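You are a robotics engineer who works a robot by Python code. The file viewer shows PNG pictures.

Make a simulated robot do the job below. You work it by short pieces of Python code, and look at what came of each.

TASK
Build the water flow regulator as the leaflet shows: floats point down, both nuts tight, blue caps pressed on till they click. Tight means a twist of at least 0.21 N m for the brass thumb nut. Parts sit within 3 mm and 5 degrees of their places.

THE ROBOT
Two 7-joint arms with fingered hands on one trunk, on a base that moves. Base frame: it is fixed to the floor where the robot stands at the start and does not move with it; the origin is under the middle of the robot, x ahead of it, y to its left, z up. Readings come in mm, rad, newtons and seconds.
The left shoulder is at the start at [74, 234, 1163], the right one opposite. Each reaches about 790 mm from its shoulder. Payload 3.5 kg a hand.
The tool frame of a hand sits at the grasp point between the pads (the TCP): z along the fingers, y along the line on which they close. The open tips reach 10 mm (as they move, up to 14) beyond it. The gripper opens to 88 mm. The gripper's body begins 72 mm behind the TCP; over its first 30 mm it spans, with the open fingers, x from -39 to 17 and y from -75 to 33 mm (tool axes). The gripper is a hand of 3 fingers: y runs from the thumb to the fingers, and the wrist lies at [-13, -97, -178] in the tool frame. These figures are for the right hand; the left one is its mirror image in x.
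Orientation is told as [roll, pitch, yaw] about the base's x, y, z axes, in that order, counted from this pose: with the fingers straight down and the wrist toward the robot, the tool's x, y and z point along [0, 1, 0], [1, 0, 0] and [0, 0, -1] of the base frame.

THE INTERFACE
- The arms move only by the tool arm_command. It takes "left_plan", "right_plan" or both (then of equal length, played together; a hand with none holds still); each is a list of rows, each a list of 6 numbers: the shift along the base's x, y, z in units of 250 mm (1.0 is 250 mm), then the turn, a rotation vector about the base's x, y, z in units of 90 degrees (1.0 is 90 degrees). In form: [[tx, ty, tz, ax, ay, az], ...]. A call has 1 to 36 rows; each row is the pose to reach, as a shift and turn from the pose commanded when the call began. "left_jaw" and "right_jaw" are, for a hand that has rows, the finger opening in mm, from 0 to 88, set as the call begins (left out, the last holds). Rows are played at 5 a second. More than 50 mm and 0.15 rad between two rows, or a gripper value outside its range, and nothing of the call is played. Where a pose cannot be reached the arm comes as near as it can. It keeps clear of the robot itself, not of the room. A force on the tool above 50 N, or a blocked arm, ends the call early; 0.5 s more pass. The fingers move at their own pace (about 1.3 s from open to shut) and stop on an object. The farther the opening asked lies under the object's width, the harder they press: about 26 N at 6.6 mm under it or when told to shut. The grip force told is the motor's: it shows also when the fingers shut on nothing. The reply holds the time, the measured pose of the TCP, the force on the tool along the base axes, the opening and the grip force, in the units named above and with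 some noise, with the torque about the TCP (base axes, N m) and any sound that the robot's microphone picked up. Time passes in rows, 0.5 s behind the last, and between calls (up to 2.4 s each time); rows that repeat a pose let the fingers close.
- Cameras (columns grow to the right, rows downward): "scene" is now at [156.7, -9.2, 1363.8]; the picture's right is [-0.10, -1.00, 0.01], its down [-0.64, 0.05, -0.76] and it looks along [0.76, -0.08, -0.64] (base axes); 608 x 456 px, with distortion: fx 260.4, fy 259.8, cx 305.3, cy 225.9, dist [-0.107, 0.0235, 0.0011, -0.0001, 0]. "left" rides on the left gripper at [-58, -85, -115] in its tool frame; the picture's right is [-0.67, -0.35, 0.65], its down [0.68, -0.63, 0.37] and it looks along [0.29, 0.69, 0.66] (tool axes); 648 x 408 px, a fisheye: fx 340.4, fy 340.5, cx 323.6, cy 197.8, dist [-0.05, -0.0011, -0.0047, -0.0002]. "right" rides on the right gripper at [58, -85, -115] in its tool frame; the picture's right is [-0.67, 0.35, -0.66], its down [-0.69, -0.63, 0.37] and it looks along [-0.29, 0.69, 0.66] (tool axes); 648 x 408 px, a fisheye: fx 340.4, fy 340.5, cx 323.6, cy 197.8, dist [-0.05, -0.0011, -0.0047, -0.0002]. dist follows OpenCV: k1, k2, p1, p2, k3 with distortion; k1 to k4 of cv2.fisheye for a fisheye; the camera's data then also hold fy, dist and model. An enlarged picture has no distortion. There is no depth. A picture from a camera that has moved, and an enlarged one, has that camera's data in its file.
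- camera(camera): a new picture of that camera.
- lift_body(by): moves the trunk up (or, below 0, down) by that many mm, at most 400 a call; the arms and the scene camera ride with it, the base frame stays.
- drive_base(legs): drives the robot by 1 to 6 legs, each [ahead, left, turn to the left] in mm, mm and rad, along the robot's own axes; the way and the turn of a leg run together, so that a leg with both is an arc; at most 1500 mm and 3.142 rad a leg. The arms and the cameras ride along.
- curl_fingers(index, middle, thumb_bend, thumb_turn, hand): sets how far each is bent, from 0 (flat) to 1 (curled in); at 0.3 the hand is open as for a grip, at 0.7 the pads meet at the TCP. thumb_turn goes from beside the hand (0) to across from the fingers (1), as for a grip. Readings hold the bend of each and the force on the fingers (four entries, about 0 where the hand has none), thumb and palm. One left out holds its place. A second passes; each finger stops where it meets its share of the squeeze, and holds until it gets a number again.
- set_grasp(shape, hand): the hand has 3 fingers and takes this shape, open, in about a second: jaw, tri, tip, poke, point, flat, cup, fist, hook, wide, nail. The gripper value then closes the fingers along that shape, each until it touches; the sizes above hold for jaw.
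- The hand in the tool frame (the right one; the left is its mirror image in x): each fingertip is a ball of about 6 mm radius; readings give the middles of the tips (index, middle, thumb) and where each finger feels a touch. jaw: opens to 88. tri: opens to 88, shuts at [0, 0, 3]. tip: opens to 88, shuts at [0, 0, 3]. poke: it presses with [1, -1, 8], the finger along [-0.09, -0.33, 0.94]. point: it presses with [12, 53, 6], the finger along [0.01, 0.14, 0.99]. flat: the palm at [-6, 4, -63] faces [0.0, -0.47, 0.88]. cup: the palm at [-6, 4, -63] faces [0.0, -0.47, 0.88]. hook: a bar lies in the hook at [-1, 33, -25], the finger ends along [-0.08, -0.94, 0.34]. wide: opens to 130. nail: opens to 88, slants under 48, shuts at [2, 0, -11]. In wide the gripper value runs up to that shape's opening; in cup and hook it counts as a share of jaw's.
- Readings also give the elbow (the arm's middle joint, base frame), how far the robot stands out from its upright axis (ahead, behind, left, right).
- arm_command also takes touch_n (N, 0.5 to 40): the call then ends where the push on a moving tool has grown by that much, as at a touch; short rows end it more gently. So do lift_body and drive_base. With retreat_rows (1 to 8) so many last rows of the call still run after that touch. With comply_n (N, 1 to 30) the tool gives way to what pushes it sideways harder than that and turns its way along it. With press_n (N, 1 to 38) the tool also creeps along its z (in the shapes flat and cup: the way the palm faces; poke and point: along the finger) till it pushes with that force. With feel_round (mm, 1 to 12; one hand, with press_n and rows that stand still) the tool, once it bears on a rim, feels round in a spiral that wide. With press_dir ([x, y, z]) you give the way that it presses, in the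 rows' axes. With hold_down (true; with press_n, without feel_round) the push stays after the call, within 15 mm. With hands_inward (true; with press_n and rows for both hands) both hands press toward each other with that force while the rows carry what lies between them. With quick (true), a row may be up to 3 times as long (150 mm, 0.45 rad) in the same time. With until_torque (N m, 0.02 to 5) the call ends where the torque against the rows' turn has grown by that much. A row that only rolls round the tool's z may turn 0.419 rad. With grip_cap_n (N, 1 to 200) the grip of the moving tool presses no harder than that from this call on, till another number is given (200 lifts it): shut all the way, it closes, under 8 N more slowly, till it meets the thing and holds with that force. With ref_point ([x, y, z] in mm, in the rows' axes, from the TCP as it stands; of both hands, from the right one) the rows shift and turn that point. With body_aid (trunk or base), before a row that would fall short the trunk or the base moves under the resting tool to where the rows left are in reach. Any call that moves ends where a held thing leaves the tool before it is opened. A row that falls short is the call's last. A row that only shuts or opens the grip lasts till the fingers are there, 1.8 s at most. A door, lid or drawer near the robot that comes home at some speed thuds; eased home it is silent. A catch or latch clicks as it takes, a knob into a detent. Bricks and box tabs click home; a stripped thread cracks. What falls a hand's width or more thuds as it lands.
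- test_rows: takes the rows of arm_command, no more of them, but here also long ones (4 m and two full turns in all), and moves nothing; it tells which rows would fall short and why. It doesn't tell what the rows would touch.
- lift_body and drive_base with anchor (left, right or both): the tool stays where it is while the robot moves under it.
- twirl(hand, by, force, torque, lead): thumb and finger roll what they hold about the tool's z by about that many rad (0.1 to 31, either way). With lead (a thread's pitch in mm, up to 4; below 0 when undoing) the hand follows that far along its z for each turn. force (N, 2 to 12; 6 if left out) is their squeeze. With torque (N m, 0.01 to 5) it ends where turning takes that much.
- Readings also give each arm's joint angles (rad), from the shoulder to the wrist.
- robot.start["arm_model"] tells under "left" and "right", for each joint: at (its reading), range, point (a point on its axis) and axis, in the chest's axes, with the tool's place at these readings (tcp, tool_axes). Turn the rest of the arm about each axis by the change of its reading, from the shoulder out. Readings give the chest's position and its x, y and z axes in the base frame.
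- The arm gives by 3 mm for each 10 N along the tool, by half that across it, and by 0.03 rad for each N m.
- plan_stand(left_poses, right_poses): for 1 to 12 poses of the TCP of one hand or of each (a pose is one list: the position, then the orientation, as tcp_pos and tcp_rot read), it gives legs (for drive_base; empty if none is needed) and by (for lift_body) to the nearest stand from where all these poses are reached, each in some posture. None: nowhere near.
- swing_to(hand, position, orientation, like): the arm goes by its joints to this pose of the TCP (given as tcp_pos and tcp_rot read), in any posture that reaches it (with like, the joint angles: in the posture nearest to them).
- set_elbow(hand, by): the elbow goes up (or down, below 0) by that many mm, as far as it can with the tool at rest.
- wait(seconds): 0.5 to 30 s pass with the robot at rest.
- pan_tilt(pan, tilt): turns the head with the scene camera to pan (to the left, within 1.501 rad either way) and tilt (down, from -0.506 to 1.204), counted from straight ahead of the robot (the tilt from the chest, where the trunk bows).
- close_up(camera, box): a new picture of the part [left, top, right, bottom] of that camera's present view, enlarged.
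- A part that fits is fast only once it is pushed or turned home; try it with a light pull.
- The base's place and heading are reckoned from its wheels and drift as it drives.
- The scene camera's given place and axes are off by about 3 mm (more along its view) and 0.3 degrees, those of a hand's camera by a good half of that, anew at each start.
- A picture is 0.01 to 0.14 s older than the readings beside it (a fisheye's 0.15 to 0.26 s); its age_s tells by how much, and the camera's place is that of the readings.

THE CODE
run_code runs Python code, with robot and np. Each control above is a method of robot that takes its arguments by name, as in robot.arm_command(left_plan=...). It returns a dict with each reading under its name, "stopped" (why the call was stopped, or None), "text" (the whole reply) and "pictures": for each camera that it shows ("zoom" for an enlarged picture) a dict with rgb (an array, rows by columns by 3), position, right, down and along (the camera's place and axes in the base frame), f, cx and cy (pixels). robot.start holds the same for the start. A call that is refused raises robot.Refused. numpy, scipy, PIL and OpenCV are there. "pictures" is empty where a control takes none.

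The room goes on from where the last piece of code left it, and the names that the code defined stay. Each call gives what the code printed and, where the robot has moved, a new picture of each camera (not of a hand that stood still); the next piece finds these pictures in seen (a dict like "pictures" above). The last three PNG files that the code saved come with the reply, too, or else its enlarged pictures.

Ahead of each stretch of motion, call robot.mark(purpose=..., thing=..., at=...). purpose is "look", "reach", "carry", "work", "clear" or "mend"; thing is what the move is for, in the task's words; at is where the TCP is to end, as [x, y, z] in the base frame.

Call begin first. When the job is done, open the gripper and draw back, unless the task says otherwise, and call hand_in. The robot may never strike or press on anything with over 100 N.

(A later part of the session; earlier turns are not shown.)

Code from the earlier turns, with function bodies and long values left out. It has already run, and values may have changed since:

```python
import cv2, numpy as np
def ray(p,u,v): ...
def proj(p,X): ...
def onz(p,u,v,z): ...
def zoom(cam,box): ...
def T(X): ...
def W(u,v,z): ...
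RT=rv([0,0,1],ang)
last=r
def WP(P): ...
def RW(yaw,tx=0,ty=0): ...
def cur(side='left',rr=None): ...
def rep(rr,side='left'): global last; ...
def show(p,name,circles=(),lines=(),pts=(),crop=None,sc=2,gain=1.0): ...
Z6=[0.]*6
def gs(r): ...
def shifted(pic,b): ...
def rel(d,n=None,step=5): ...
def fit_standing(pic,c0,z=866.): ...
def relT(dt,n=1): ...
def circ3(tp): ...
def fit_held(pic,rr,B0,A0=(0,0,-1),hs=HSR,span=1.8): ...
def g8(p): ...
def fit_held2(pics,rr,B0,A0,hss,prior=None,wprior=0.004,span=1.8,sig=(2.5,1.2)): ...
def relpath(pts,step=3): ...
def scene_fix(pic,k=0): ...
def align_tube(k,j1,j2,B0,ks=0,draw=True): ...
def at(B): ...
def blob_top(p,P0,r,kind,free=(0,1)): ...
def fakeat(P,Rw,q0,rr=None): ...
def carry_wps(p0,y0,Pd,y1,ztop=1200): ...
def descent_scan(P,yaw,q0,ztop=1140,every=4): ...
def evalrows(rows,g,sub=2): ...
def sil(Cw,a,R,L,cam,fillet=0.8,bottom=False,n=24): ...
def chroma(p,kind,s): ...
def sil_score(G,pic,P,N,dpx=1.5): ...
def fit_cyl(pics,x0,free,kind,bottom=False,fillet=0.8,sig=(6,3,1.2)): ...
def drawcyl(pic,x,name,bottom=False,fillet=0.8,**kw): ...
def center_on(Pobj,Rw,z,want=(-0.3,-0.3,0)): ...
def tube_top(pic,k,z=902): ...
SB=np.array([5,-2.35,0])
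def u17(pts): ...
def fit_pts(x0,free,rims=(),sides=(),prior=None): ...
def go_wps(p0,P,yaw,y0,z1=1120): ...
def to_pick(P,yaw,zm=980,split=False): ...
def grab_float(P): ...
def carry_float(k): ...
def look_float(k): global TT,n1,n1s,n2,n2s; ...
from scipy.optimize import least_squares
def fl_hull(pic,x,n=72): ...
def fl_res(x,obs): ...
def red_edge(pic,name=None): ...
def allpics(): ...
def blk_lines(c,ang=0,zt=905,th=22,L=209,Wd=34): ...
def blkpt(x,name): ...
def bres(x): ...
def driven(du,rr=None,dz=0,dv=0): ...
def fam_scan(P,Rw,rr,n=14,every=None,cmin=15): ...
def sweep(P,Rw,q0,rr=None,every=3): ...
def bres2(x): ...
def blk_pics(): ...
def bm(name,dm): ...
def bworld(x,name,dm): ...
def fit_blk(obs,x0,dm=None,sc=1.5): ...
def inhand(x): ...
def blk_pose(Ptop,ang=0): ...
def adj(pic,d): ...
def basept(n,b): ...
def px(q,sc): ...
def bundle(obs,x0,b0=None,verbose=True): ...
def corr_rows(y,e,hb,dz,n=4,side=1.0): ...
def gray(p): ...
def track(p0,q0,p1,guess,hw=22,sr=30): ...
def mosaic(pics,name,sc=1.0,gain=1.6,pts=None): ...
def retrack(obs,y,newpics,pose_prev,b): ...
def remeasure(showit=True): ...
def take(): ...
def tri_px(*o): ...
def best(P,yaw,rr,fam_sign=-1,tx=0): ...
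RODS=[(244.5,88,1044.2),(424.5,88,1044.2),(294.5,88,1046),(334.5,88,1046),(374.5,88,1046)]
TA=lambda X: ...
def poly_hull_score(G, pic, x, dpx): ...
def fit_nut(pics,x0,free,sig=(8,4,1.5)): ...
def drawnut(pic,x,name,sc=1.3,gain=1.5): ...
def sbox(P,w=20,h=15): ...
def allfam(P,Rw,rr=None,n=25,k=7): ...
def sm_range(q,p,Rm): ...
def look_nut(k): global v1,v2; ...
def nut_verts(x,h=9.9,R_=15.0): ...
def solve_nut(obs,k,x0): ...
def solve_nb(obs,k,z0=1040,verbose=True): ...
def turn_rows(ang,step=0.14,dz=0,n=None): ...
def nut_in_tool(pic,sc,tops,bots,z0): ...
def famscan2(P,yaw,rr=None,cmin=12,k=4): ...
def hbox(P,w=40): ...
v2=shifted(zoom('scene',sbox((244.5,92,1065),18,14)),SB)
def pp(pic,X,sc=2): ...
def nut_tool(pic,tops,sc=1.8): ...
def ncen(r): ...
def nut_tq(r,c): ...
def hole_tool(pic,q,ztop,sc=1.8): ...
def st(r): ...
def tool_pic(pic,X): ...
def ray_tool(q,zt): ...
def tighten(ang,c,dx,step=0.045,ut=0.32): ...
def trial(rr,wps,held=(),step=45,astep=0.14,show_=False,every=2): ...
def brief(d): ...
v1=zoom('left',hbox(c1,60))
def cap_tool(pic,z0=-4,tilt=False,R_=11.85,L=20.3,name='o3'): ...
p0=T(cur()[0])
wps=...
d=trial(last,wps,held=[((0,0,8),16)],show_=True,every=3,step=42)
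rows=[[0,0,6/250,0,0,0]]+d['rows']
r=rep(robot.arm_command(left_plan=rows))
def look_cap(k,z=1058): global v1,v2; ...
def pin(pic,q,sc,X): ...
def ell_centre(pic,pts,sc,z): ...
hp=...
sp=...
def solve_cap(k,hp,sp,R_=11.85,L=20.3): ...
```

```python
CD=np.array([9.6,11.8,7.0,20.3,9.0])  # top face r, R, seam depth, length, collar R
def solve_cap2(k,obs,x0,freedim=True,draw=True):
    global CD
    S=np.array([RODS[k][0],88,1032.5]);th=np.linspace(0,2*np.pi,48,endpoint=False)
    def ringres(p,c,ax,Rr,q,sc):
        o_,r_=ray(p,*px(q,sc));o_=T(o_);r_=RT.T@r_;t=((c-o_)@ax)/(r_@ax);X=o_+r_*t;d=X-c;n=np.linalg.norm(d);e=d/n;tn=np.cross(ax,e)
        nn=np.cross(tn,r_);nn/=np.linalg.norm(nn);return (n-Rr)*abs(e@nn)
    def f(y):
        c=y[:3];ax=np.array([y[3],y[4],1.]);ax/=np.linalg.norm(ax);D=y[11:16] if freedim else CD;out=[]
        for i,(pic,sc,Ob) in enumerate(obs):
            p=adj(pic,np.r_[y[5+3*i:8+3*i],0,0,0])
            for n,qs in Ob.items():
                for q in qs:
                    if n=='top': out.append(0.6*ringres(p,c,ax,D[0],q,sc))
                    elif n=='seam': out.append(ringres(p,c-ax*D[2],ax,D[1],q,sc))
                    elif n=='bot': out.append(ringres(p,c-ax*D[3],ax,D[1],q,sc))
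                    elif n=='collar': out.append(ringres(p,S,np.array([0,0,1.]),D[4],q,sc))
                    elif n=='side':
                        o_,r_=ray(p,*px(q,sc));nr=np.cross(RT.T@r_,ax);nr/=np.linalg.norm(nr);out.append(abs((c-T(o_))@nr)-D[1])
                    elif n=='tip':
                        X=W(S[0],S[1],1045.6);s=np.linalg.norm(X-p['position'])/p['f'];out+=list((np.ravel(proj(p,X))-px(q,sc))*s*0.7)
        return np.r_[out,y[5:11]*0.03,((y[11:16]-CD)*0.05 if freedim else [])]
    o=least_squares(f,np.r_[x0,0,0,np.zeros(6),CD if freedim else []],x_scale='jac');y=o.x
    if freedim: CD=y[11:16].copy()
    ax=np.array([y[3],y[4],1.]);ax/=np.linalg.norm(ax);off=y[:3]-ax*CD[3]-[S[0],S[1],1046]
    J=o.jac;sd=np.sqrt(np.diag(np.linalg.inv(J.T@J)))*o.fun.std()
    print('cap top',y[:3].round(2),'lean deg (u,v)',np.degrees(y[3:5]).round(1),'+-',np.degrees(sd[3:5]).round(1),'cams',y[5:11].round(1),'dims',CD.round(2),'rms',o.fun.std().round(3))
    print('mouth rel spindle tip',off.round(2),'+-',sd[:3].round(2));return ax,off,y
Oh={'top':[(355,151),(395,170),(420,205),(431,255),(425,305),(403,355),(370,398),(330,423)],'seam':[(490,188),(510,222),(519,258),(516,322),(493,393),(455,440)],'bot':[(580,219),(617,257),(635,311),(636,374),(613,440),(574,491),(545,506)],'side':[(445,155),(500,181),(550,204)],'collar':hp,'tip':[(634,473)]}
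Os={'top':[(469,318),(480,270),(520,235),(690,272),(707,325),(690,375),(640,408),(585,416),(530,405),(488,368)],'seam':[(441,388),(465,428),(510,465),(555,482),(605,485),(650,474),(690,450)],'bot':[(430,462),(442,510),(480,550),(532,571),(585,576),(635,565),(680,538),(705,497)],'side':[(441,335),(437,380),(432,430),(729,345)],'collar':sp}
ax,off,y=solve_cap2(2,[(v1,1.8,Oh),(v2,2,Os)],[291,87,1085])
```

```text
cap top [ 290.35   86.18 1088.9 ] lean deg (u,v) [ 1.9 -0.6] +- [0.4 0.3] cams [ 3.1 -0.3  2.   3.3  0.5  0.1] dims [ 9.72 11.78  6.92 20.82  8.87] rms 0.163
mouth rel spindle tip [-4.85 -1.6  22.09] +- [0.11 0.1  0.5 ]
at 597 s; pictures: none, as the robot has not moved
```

```python
def align(ax,off,zrest,n=4,mouth_z=13):
    rv=RT@np.cross(ax,[0,0,1.]);d=RT@np.array([-off[0],-off[1],zrest-off[2]])
    rows=[]
    for i in range(1,n+1):
        f=i/n;g=min(1,f*1.5)
        rows.append([float(a) for a in np.r_[d[:2]*g/250,d[2]*f/250,rv*g/(np.pi/2)]])
    rp=[float(a) for a in cur()[1]@np.array([-1.5,0,mouth_z])]
    return rows,rp
rows,rp=align(ax,off,6)
robot.mark(purpose='carry',thing='blue cap',at=[float(a) for a in WP(T(cur()[0])+[4.8,1.6,-35])])
r=rep(robot.arm_command(left_plan=rows,ref_point=rp));gs(r)
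look_cap(2,1050)
```

```text
t 598.3 stop: None | TCP [ 298.    90.8 1060. ] rpy [  1.9  -1.4 -79.9] | F [ 0.4 -0.5  0.1] Tq [ 0.002 -0.022 -0.02 ] | w 18.3 g 9.5
   elbow [  92.  339. 1393.] q [0.675, 1.595, -1.244, 2.126, -1.297, 0.641, 1.813] clear(leaf,wall) [112. 180.] chest [ -25.1 -195.  1379.2]
    ["left joints allow a turn about the tool's z of: [3.84, -0.175]"]
   tips [[-0.9, 11.7, 3.0], [6.8, -2.5, -48.2], [-0.9, -13.4, 2.3]] F [6.8, 0.0, 0.0, 0.0, 6.7, 0.0] touch [[-2.5, 9.0, 1.3], None, [-1.8, -9.7, 0.8]]
at 598 s; pictures: scene, left, o1.png, o2.png
```

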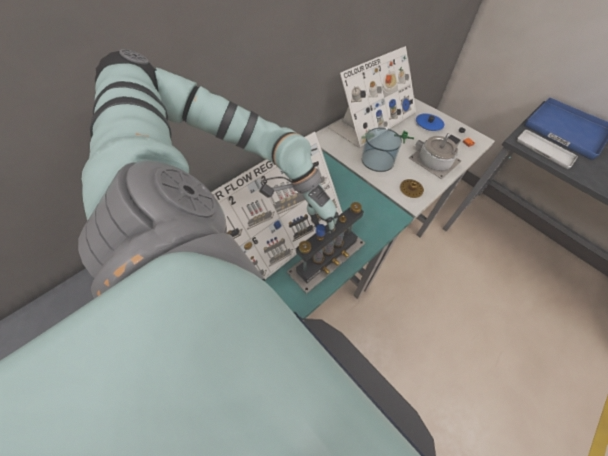

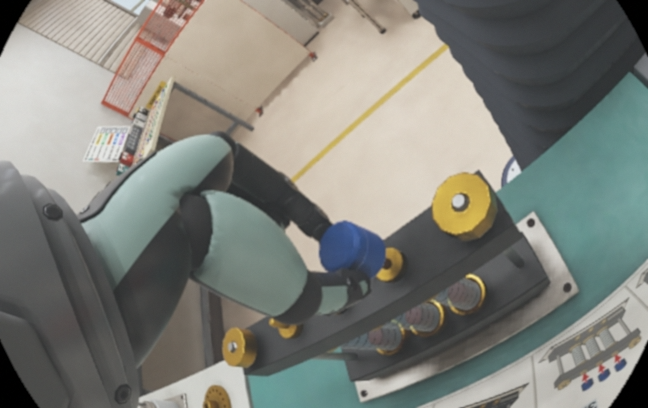

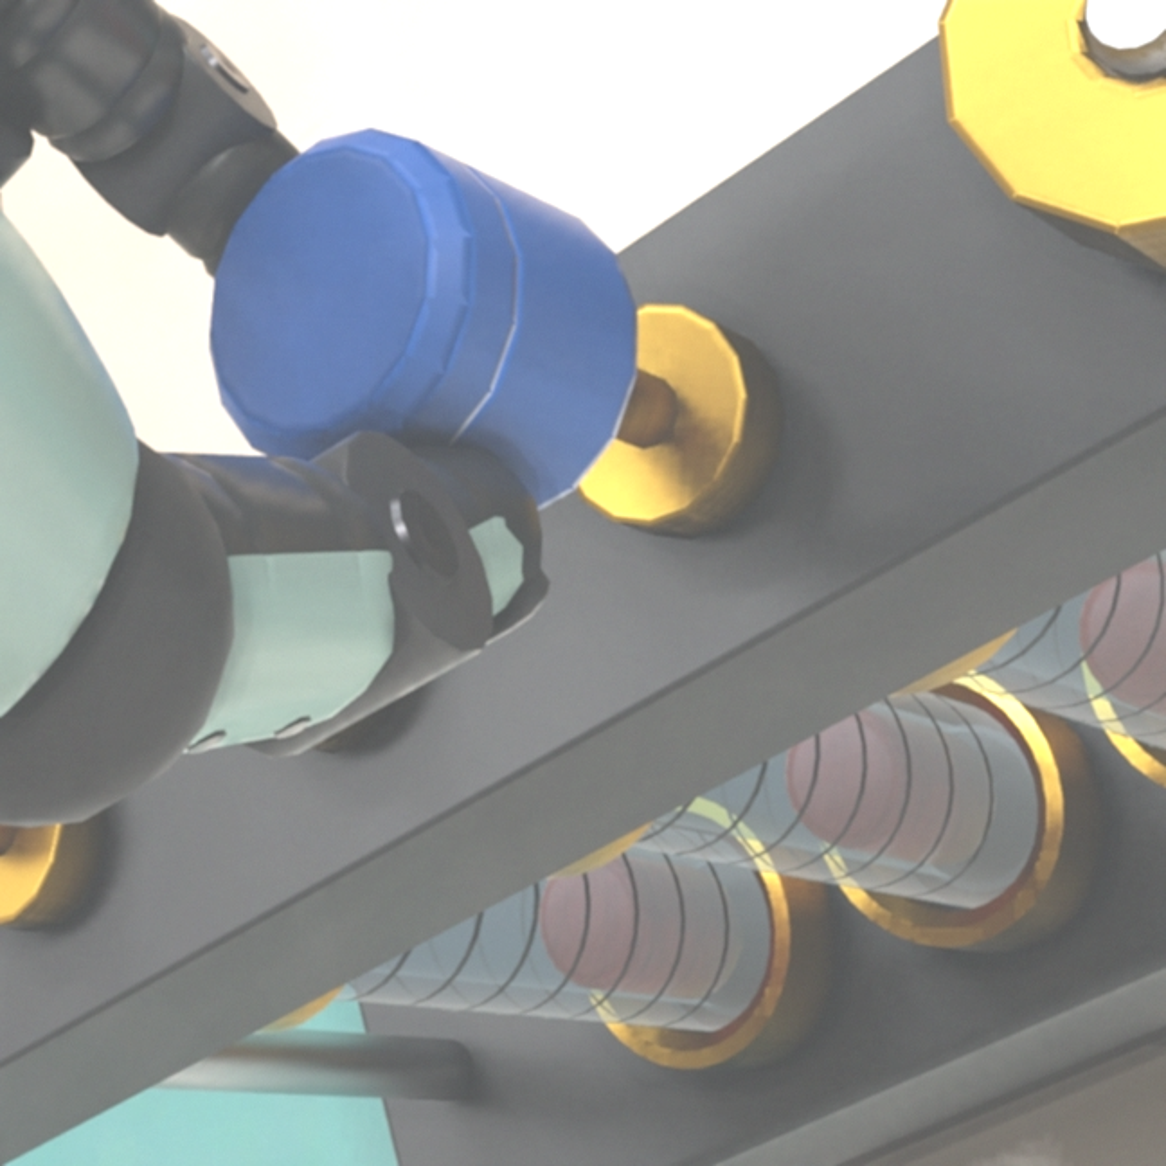

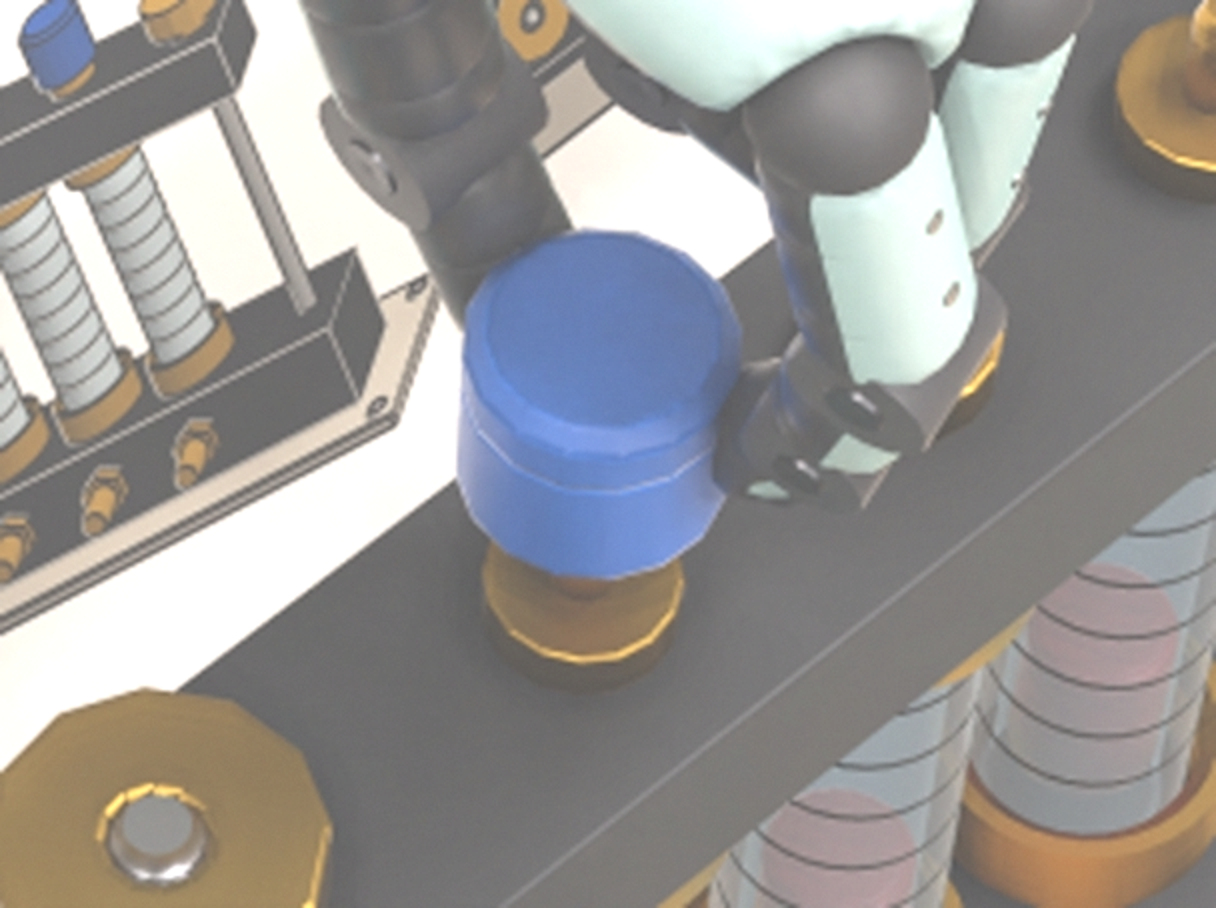

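```python
Oh2=dict(Oh);Oh2.pop('tip');Oh2['collar']=[(645,305),(680,305),(712,322),(737,356),(747,398),(741,444),(718,484),(686,512),(650,525),(614,518),(583,495)]
Os2={'top':[(487,330),(498,282),(540,245),(706,282),(722,335),(705,385),(655,417),(602,426),(548,415),(506,378)],'seam':[(466,410),(487,440),(530,474),(575,490),(625,490),(670,480),(708,452)],'bot':[(457,470),(470,515),(508,554),(558,574),(610,578),(660,565),(703,538),(728,497)],'side':[(463,350),(460,400),(458,440),(743,352)],'collar':[(482,582),(486,552),(685,582),(682,562),(675,610),(652,640),(619,657),(584,662),(547,655),(514,637),(491,610)]}
ax,off,y=solve_cap2(2,[(v1,1.8,Oh2),(v2,2,Os2)],[294,88,1072],freedim=False)
```

```text
cap top [ 294.91   88.29 1071.54] lean deg (u,v) [0.1 0.4] +- [0.2 0.2] cams [ 3.3 -1.8  1.1  4.4  1.7 -2.5] dims [ 9.72 11.78  6.92 20.82  8.87] rms 0.108
mouth rel spindle tip [0.36 0.15 4.72] +- [0.06 0.06 0.11]
at 598 s; pictures: none, as the robot has not moved
```

```python
z_start=T(cur()[0])[2]
rows=[[float(a) for a in np.r_[RT@np.array([-0.35,-0.15,-dz])/250,0,0,0]] for dz in (2,4,6,8,10,12,14,16,18)]
r=rep(robot.arm_command(left_plan=rows,touch_n=4));gs(r);st(r)
look_cap(2,1045)
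```

```text
t 600.4 stop: None | TCP [ 299.    90.9 1042.4] rpy [  1.9  -1.3 -79.9] | F [-1.  -0.5  2.6] Tq [-0.009 -0.005 -0.01 ] | w 18.3 g 8.7
   elbow [  99.  336. 1383.] q [0.653, 1.557, -1.258, 2.089, -1.307, 0.618, 1.799] clear(leaf,wall) [101. 182.] chest [ -26.7 -195.2 1380.9]
    ["left joints allow a turn about the tool's z of: [3.84, -0.175]"]
   tips [[-0.9, 11.7, 3.0], [6.8, -2.5, -48.2], [0.1, -12.9, 0.9]] F [7.0, 0.0, 0.1, 0.0, 7.0, 0.1] touch [[-2.0, 10.0, 2.0], None, [-2.1, -10.2, 1.4]]
   tool F [-1.   0.4 -2.6] Tz -0.01 mean F None
at 600 s; pictures: scene, left, o1.png, o2.png
```

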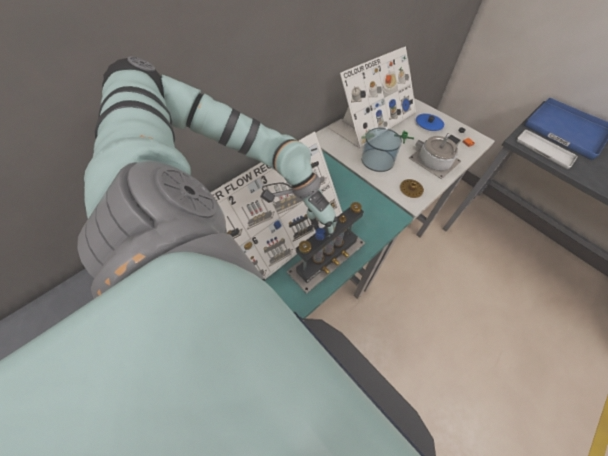

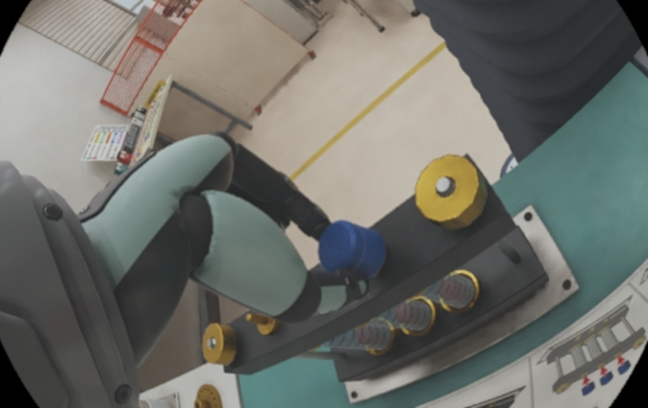

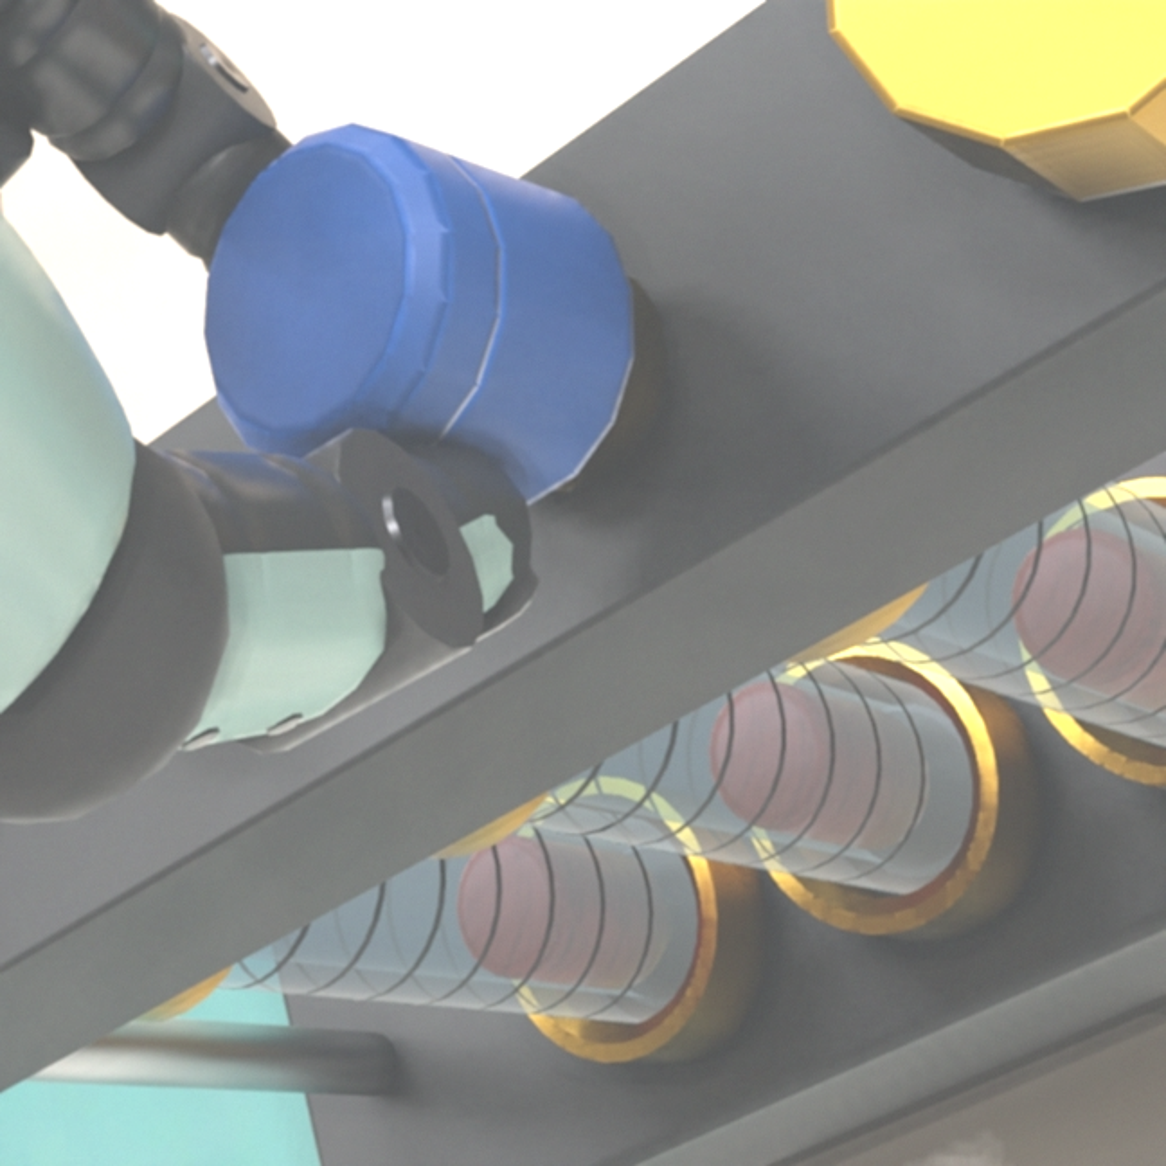

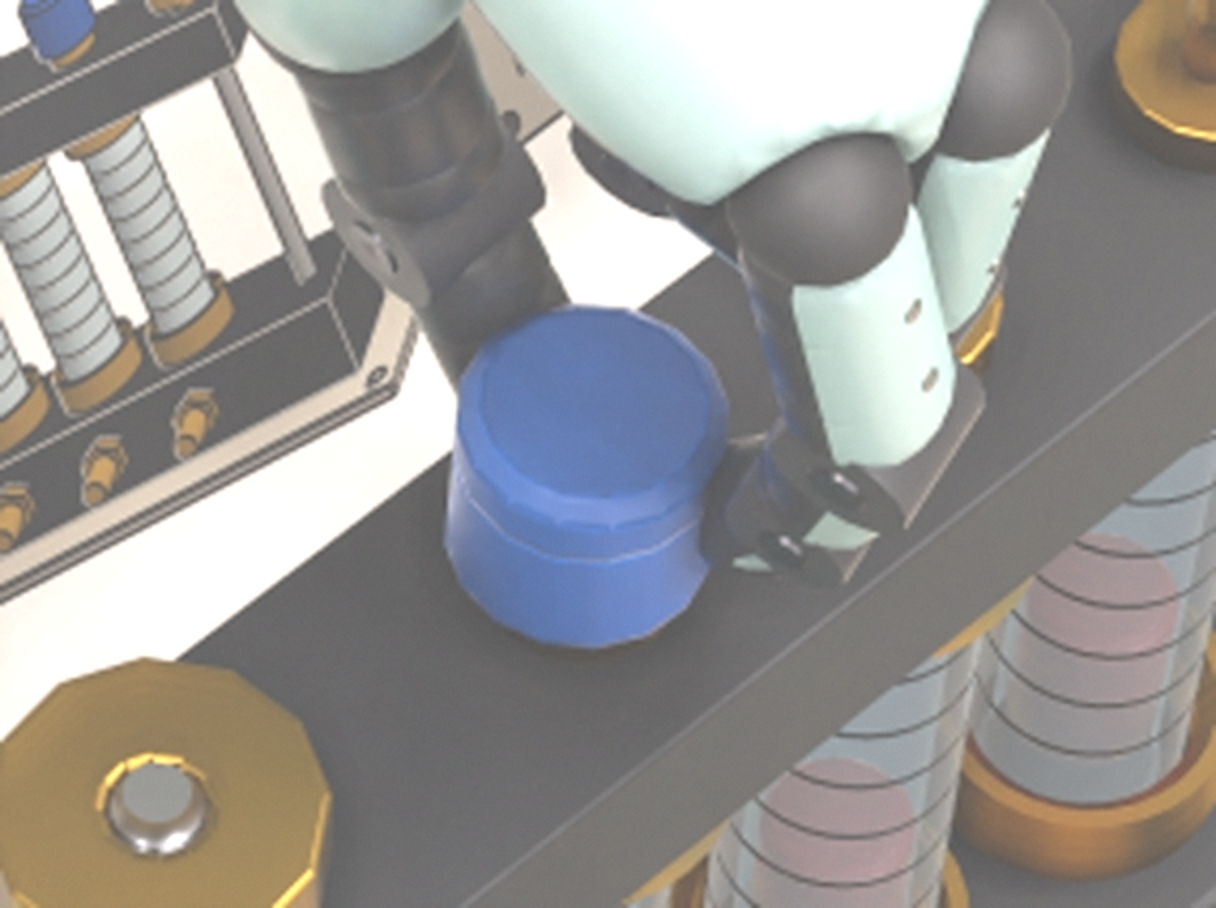

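```python
robot.mark(purpose='work',thing='blue cap',at=[float(a) for a in WP(T(cur()[0])+[0,0,-3])])
rows=[Z6]+[[float(a) for a in np.r_[RT@np.array([-0.4,0,-dz])/250,0,0,0]] for dz in (1,2,3,4,5,6,7,8)]
r=rep(robot.arm_command(left_plan=rows,touch_n=17,grip_cap_n=16));gs(r);st(r)
print([l for l in r['text'].split('\n') if not l.startswith(('left_','right_'))])
look_cap(2,1045)
```

```text
t 602.4 stop: None | TCP [ 299.7   91.1 1037.9] rpy [  2.1  -1.3 -79.9] | F [ 2.5 -0.  11.2] Tq [-0.01   0.017  0.05 ] | w 17.1 g 16.0
   elbow [  99.  340. 1379.] q [0.646, 1.546, -1.26, 2.077, -1.307, 0.613, 1.791] clear(leaf,wall) [ 98. 182.] chest [ -26.8 -195.8 1380.9]
    ["left joints allow a turn about the tool's z of: [3.84, -0.175]", 'heard: snap']
   tips [[0.4, 11.3, 2.3], [6.8, -2.5, -48.2], [-0.2, -12.8, 1.5]] F [14.9, 0.0, 0.0, 0.1, 13.7, 0.1] touch [[-1.2, 10.6, 2.1], None, [-1.1, -9.0, 2.2]]
   tool F [  2.8   0.7 -11.1] Tz 0.05 mean F None
['time: 602.4', "left joints allow a turn about the tool's z of: [3.84, -0.175]", 'trunk travel left (down, up): [-457.0, -3.0]', 'robot x, y, heading: [884.1, -422.0, -0.537]', 'stands out: [480.0, 258.0, 600.0, 542.0]', 'chest position: [860.4, -409.4, 1380.9]', 'chest axes: [[0.86, -0.5104, -0.0009], [0.5104, 0.86, 0.0004], [0.0006, -0.0008, 1.0]]', 'head pan, tilt: [0.85, 0.979]', 'heard: snap']
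at 602 s; pictures: scene, left, o1.png, o2.png
```

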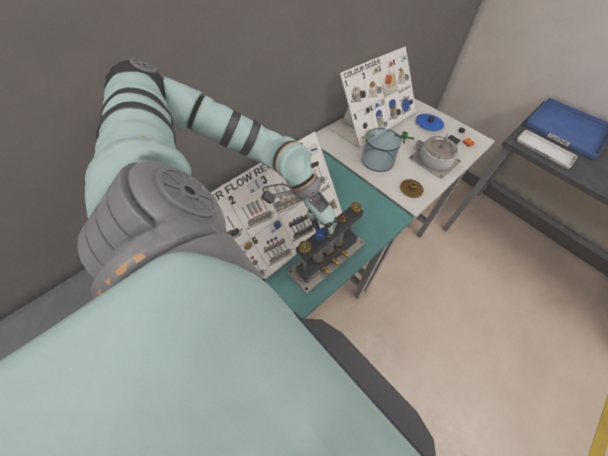

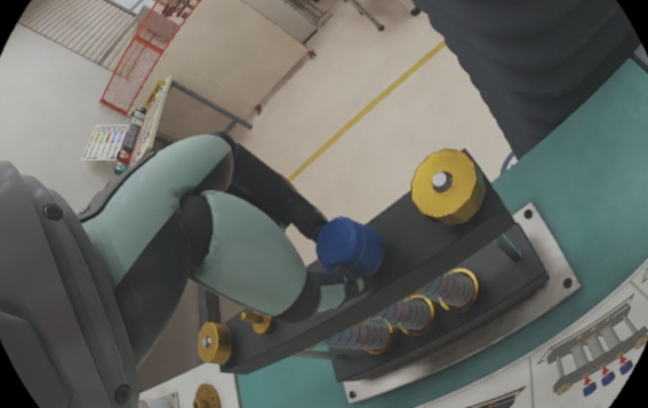

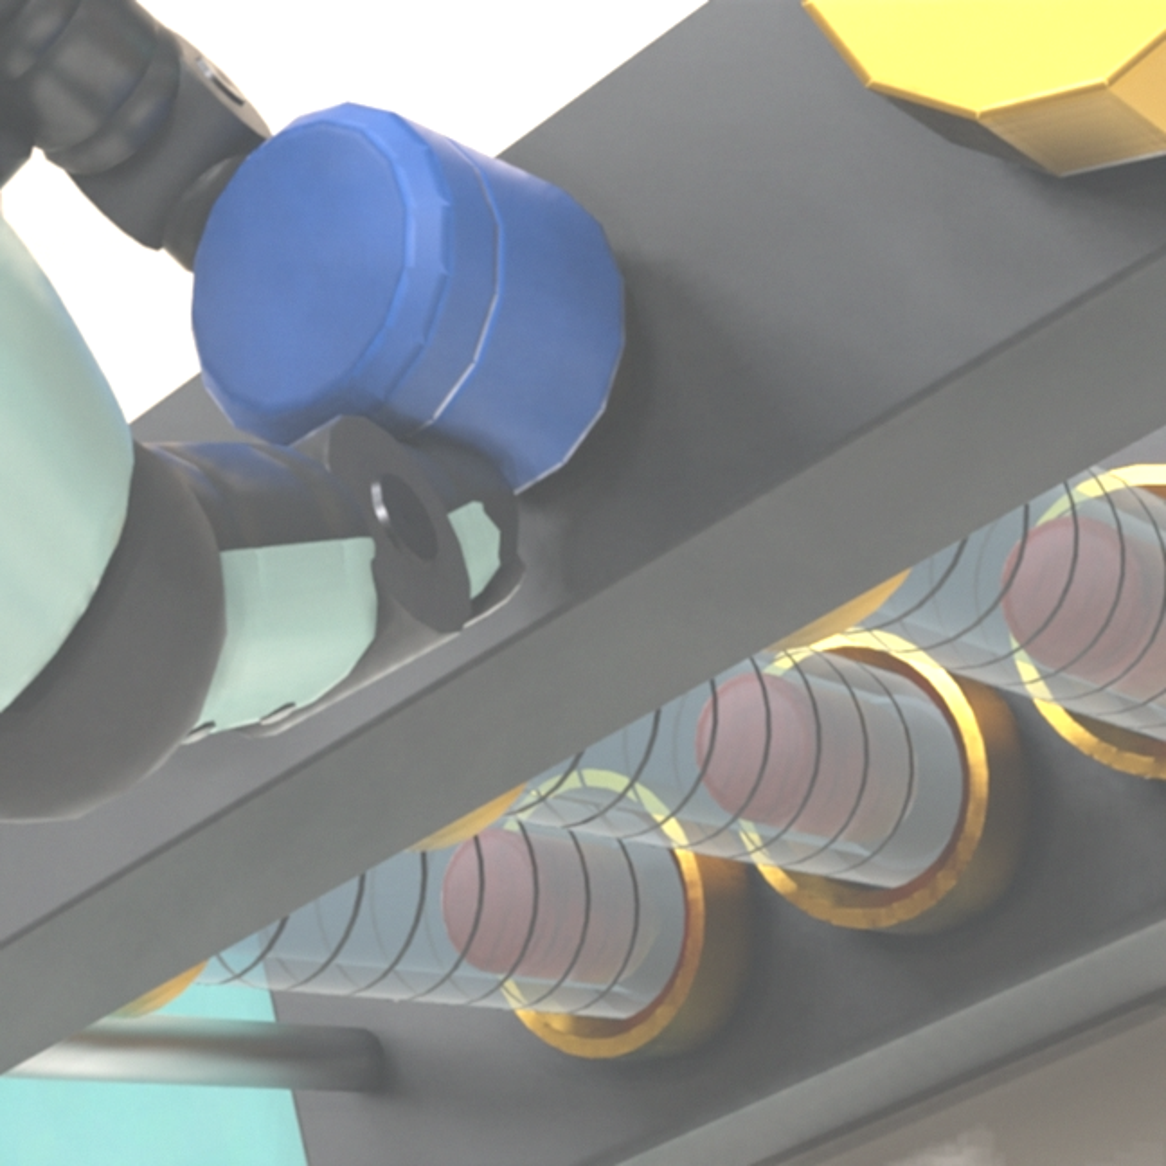

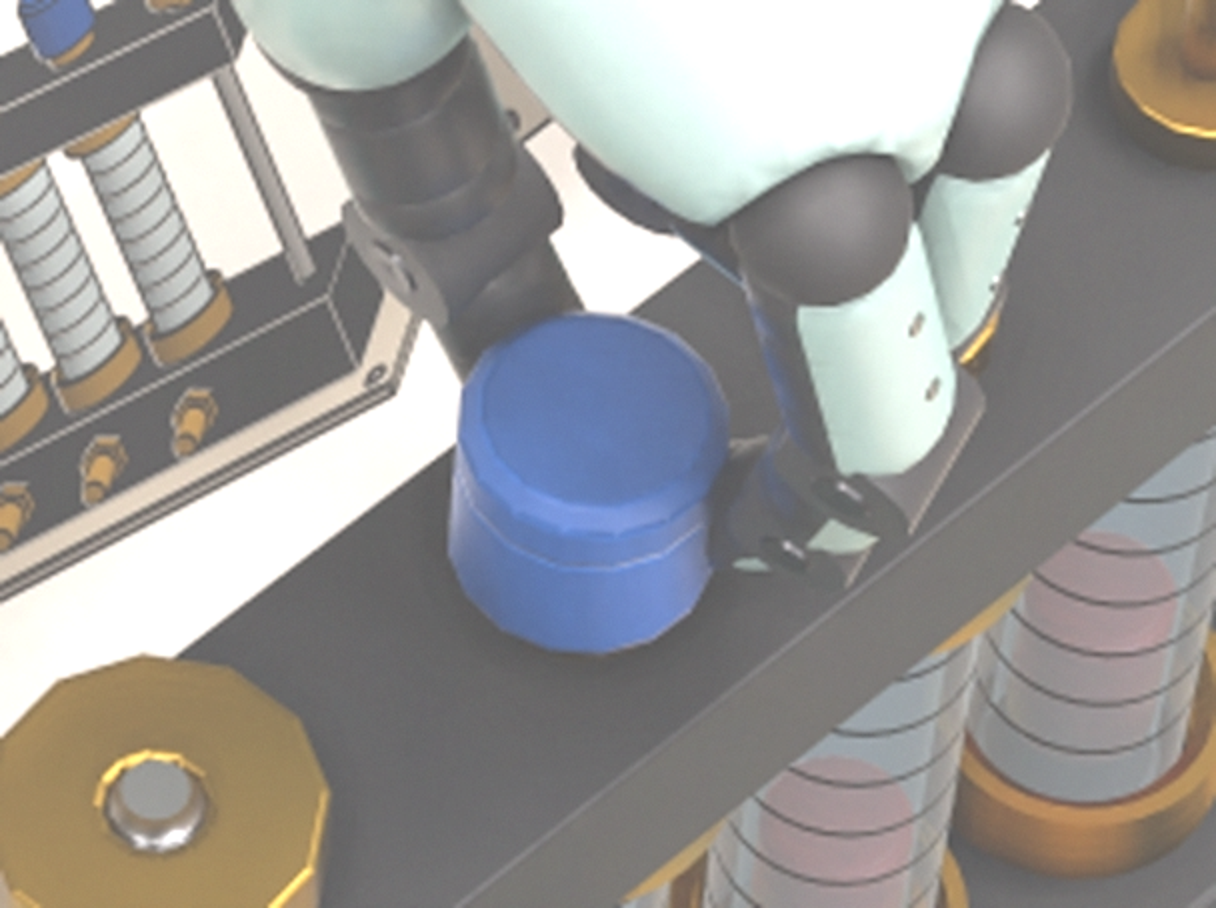

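```python
robot.mark(purpose='work',thing='blue cap',at=[float(a) for a in WP(T(cur()[0])+[0,0,4])])
rows=rel([0,0,7.5],n=4)
r=rep(robot.arm_command(left_plan=rows));gs(r);st(r)
look_cap(2,1045)
```

```text
t 603.4 stop: None | TCP [ 298.6   91.3 1040.7] rpy [  1.9  -1.3 -80. ] | F [ 2.1 -0.8 -2.2] Tq [-0.02  -0.024  0.02 ] | w 16.6 g 15.7
   elbow [  99.  335. 1382.] q [0.649, 1.555, -1.258, 2.089, -1.309, 0.613, 1.799] clear(leaf,wall) [101. 183.] chest [ -24.6 -196.3 1380.9]
    ["left joints allow a turn about the tool's z of: [3.84, -0.175]"]
   tips [[0.4, 11.3, 2.3], [6.8, -2.5, -48.2], [-0.2, -12.8, 1.5]] F [13.7, 0.1, 0.0, 0.0, 11.9, 0.0] touch [[-0.9, 10.2, 2.1], None, [-1.4, -9.3, 1.8]]
   tool F [1.9 1.1 2.3] Tz 0.02 mean F None
at 603 s; pictures: scene, o1.png, o2.png
```

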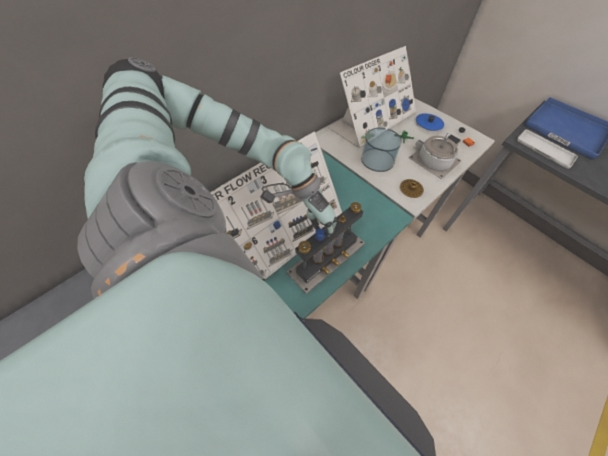

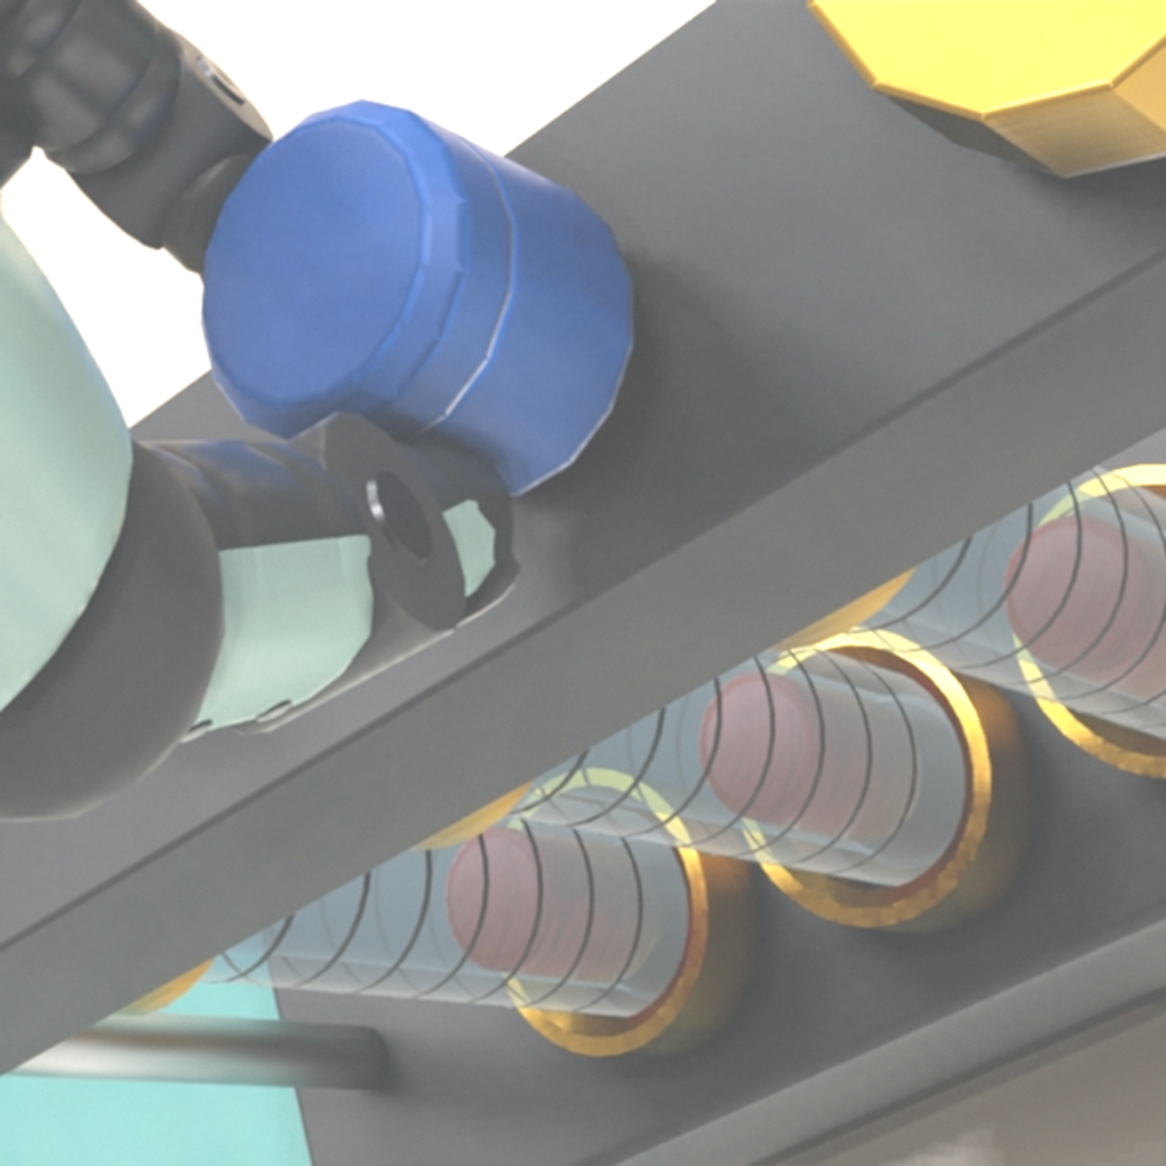

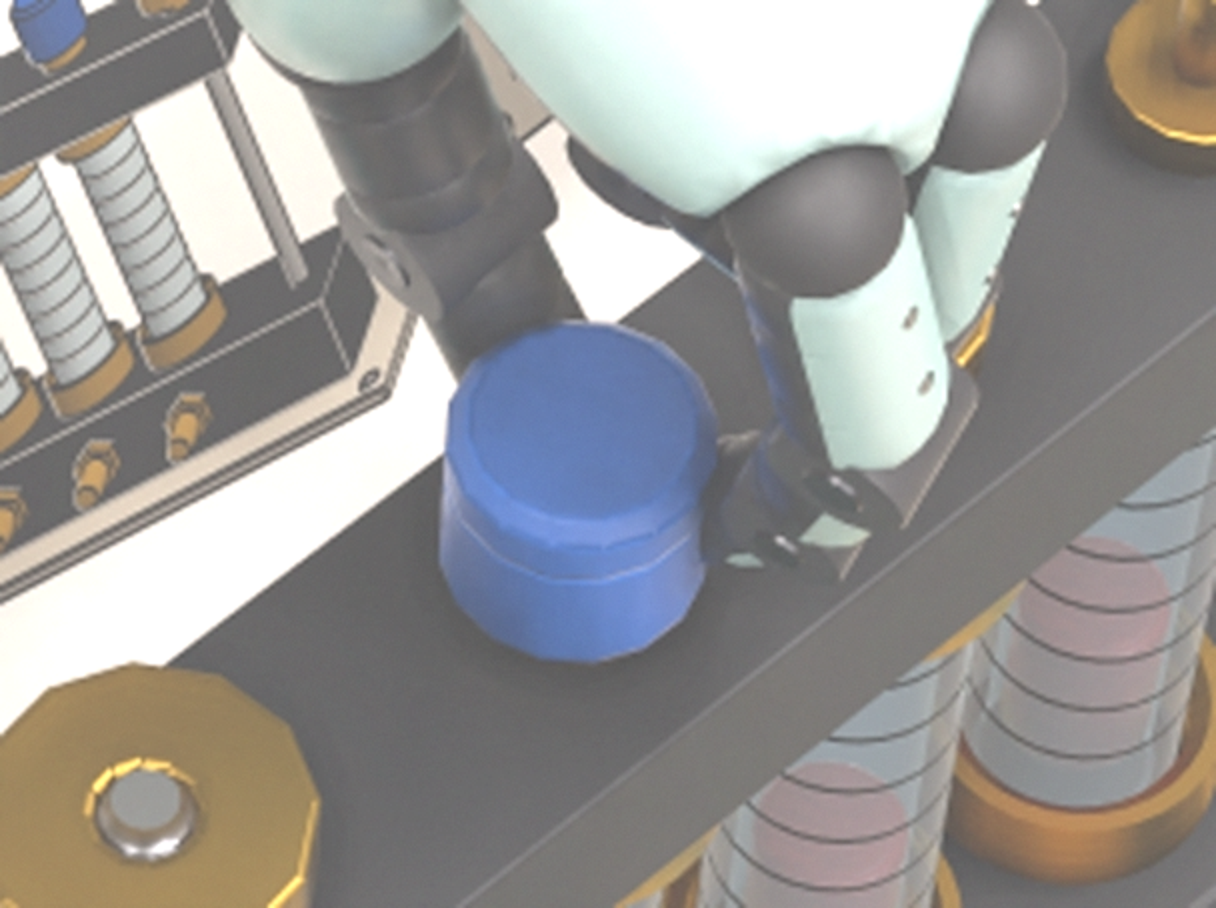

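```python
p0=T(cur()[0]);c2=(150.7,489.0,888)
res=[]
for ya in (-5,5,15,22):
  for ymid in (-75,-62):
    for y3 in (-35,-22):
      wps=[(p0+[0,1,32],None),((285,150,1138),RW(-80)),((245,270,1182),RW(ymid)),((200,390,1168),RW(y3)),((160,465,1085),RW(ya-4)),((151,488,985),RW(ya)),((151,489,882),RW(ya))]
      print(ya,ymid,y3,brief(trial(last,wps)))
```

```text
-5 -75 -35 {'n': 20, 'leaf': 72, 'wall': 22, 'lim': np.float64(0.32), 'err': 3, 'q': array([ 0.35,  1.31, -2.14,  0.78,  0.94,  1.08,  0.45]), 'elb': array([  61.,  328., 1286.]), 'dq': np.float64(0.23)}
-5 -75 -22 {'n': 21, 'leaf': 71, 'wall': 22, 'lim': np.float64(0.27), 'err': 3, 'q': array([ 0.38,  1.3 , -2.2 ,  0.78,  0.99,  1.1 ,  0.44]), 'elb': array([  66.,  326., 1285.]), 'dq': np.float64(0.25)}
-5 -62 -35 {'n': 19, 'leaf': 72, 'wall': 22, 'lim': np.float64(0.32), 'err': 3, 'q': array([ 0.37,  1.3 , -2.18,  0.78,  0.97,  1.09,  0.44]), 'elb': array([  64.,  327., 1285.]), 'dq': np.float64(0.24)}
-5 -62 -22 {'n': 20, 'leaf': 70, 'wall': 22, 'lim': np.float64(0.26), 'err': 3, 'q': array([ 0.39,  1.29, -2.25,  0.78,  1.01,  1.12,  0.43]), 'elb': array([  68.,  326., 1284.]), 'dq': np.float64(0.26)}
5 -75 -35 {'n': 22, 'leaf': 73, 'wall': 39, 'lim': np.float64(0.28), 'err': 3, 'q': array([ 0.44,  1.34, -2.25,  0.92,  1.19,  0.99,  0.44]), 'elb': array([  72.,  330., 1300.]), 'dq': np.float64(0.26)}
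5 -75 -22 {'n': 22, 'leaf': 72, 'wall': 39, 'lim': np.float64(0.18), 'err': 3, 'q': array([ 0.47,  1.32, -2.32,  0.92,  1.23,  1.02,  0.42]), 'elb': array([  77.,  328., 1298.]), 'dq': np.float64(0.3)}
5 -62 -35 {'n': 20, 'leaf': 72, 'wall': 39, 'lim': np.float64(0.22), 'err': 3, 'q': array([ 0.46,  1.33, -2.3 ,  0.92,  1.21,  1.01,  0.43]), 'elb': array([  75.,  329., 1299.]), 'dq': np.float64(0.29)}
5 -62 -22 {'n': 20, 'leaf': 71, 'wall': 39, 'lim': np.float64(0.12), 'err': 3, 'q': array([ 0.49,  1.31, -2.38,  0.92,  1.26,  1.04,  0.42]), 'elb': array([  81.,  327., 1297.]), 'dq': np.float64(0.33)}
15 -75 -35 {'n': 23, 'leaf': 67, 'wall': 51, 'lim': np.float64(0.05), 'err': 3, 'q': array([ 0.56,  1.33, -2.44,  1.04,  1.47,  0.96,  0.41]), 'elb': array([  90.,  328., 1307.]), 'dq': np.float64(0.34)}
15 -75 -22 {'n': 23, 'leaf': 67, 'wall': 51, 'lim': np.float64(0.02), 'err': 3, 'q': array([ 0.57,  1.32, -2.47,  1.04,  1.48,  0.97,  0.4 ]), 'elb': array([  92.,  327., 1306.]), 'dq': np.float64(0.39)}
15 -62 -35 {'n': 21, 'leaf': 67, 'wall': 51, 'lim': np.float64(0.02), 'err': 3, 'q': array([ 0.57,  1.32, -2.47,  1.04,  1.48,  0.97,  0.4 ]), 'elb': array([  92.,  327., 1306.]), 'dq': np.float64(0.37)}
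15 -62 -22 {'n': 21, 'leaf': 67, 'wall': 51, 'lim': np.float64(0.02), 'err': 3, 'q': array([ 0.57,  1.32, -2.47,  1.04,  1.48,  0.97,  0.4 ]), 'elb': array([  92.,  327., 1306.]), 'dq': np.float64(0.44)}
22 -75 -35 {'n': 24, 'leaf': 59, 'wall': 58, 'lim': np.float64(0.02), 'err': 3, 'q': array([ 0.61,  1.33, -2.48,  1.11,  1.62,  0.91,  0.4 ]), 'elb': array([  96.,  328., 1313.]), 'dq': np.float64(0.46)}
22 -75 -22 {'n': 24, 'leaf': 59, 'wall': 58, 'lim': np.float64(0.02), 'err': 3, 'q': array([ 0.61,  1.33, -2.48,  1.11,  1.62,  0.91,  0.4 ]), 'elb': array([  96.,  328., 1313.]), 'dq': np.float64(0.55)}
22 -62 -35 {'n': 22, 'leaf': 59, 'wall': 58, 'lim': np.float64(0.02), 'err': 3, 'q': array([ 0.61,  1.33, -2.48,  1.11,  1.62,  0.91,  0.4 ]), 'elb': array([  96.,  328., 1313.]), 'dq': np.float64(0.52)}
22 -62 -22 {'n': 22, 'leaf': 59, 'wall': 58, 'lim': np.float64(0.02), 'err': 3, 'q': array([ 0.61,  1.33, -2.48,  1.11,  1.62,  0.91,  0.4 ]), 'elb': array([  96.,  328., 1313.]), 'dq': np.float64(0.61)}
at 603 s; pictures: none, as the robot has not moved
```

```python
ya=8
wps=[(p0+[0,1,32],None),((285,150,1138),RW(-80)),((245,270,1182),RW(-75)),((200,390,1168),RW(-37)),((160,463,1085),RW(ya-6)),((151,488,985),RW(ya)),((151,489,925),RW(ya))]
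d=trial(last,wps,show_=True,every=3);print(brief(d))
rows=[Z6]+[[0,0,6/250,0,0,0]]+d['rows']
robot.mark(purpose='reach',thing='blue cap',at=[float(a) for a in WP((151,489,883))])
r=rep(robot.arm_command(left_plan=rows,left_jaw=42,grip_cap_n=200));gs(r)
pB=zoom('left',hbox(c2,55))
xb_,s=fit_cyl([pB],[*c2,11.8,20.6,0,0],[0,1,2],'blue',bottom=True,fillet=1.5,sig=(12,7,3,1.2));print(xb_.round(2),round(s,3),'tool',tool_pic(pB,W(*xb_[:3])).round(1))
drawcyl(pB,xb_,'o3',bottom=True,fillet=1.5,sc=1.3)
v3=shifted(zoom('scene',sbox((334.5,88,1020),45,34)),SB);show(v3,'o2',sc=2,gain=1.3)
```

```text
0 [ 297.   91. 1065.] elb [  93.  338. 1396.] [ 0.67  1.6  -1.24  2.13 -1.29  0.64  1.81] leaf,wall,rod,held [115. 181.  46.  -7.] lim 0.38
3 [ 277.  173. 1154.] elb [  32.  331. 1478.] [ 0.69  1.94 -1.15  2.1  -0.93  0.95  1.37] leaf,wall,rod,held [105. 188. 140. 106.] lim 0.41
6 [ 236.  290. 1185.] elb [ -10.  312. 1521.] [ 0.66  2.15 -1.31  1.87 -0.69  1.2   0.9 ] leaf,wall,rod,held [ 85. 145. 233.  36.] lim 0.41
9 [ 211.  362. 1177.] elb [ -25.  305. 1530.] [ 0.65  2.22 -1.5   1.74 -0.42  1.08  0.9 ] leaf,wall,rod,held [ 83.  88. 288.  51.] lim 0.35
12 [ 188.  411. 1160.] elb [ -34.  303. 1531.] [ 0.67  2.24 -1.69  1.7  -0.13  0.89  0.98] leaf,wall,rod,held [102.  66. 332.  84.] lim 0.33
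15 [ 165.  450. 1112.] elb [ -31.  314. 1511.] [ 0.77  2.17 -1.95  1.67  0.3   0.62  0.97] leaf,wall,rod,held [120.  64. 350. 117.] lim 0.39
18 [150. 487. 993.] elb [  45.  343. 1420.] [ 0.74  1.75 -2.3   1.36  1.04  0.79  0.46] leaf,wall,rod,held [ 77.  45. 350. 149.] lim 0.26
20 [150. 488. 928.] elb [  69.  341. 1353.] [ 0.57  1.51 -2.28  1.15  1.2   0.91  0.4 ] leaf,wall,rod,held [ 79.  44. 334. 138.] lim 0.28
rows 21 worst leaf,wall,rod/held,limit [77.31 43.73 -7.21  0.26]
{'n': 21, 'leaf': 77, 'wall': 44, 'lim': np.float64(0.26), 'err': 3, 'q': array([ 0.57,  1.51, -2.28,  1.15,  1.2 ,  0.91,  0.4 ]), 'elb': array([  69.,  341., 1353.]), 'dq': np.float64(0.28)}
t 609.7 stop: None | TCP [150.8 492.4 925.4] rpy [0.  0.2 8.3] | F [ 0.7 -0.2  0.2] Tq [-0.007 -0.027 -0.02 ] | w 41.9 g 0.0
   elbow [  62.  340. 1353.] q [0.504, 1.515, -2.185, 1.134, 1.154, 0.88, 0.438] clear(leaf,wall) [82. 40.] chest [ -26.6 -194.4 1381. ]
    ["left joints allow a turn about the tool's z of: [0.698, -1.047]"]
   tips [[0.5, 26.4, 2.4], [7.3, -2.9, -39.7], [0.4, -27.9, 0.6]] F [0.0, 0.0, 0.0, 0.0, 0.0, 0.1] touch None
[150.51 489.18 887.02  11.8   20.6    0.     0.  ] 0.262 tool [-0.4 -1.3 39.3]
at 610 s; pictures: scene, left, o3.png, o2.png
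```

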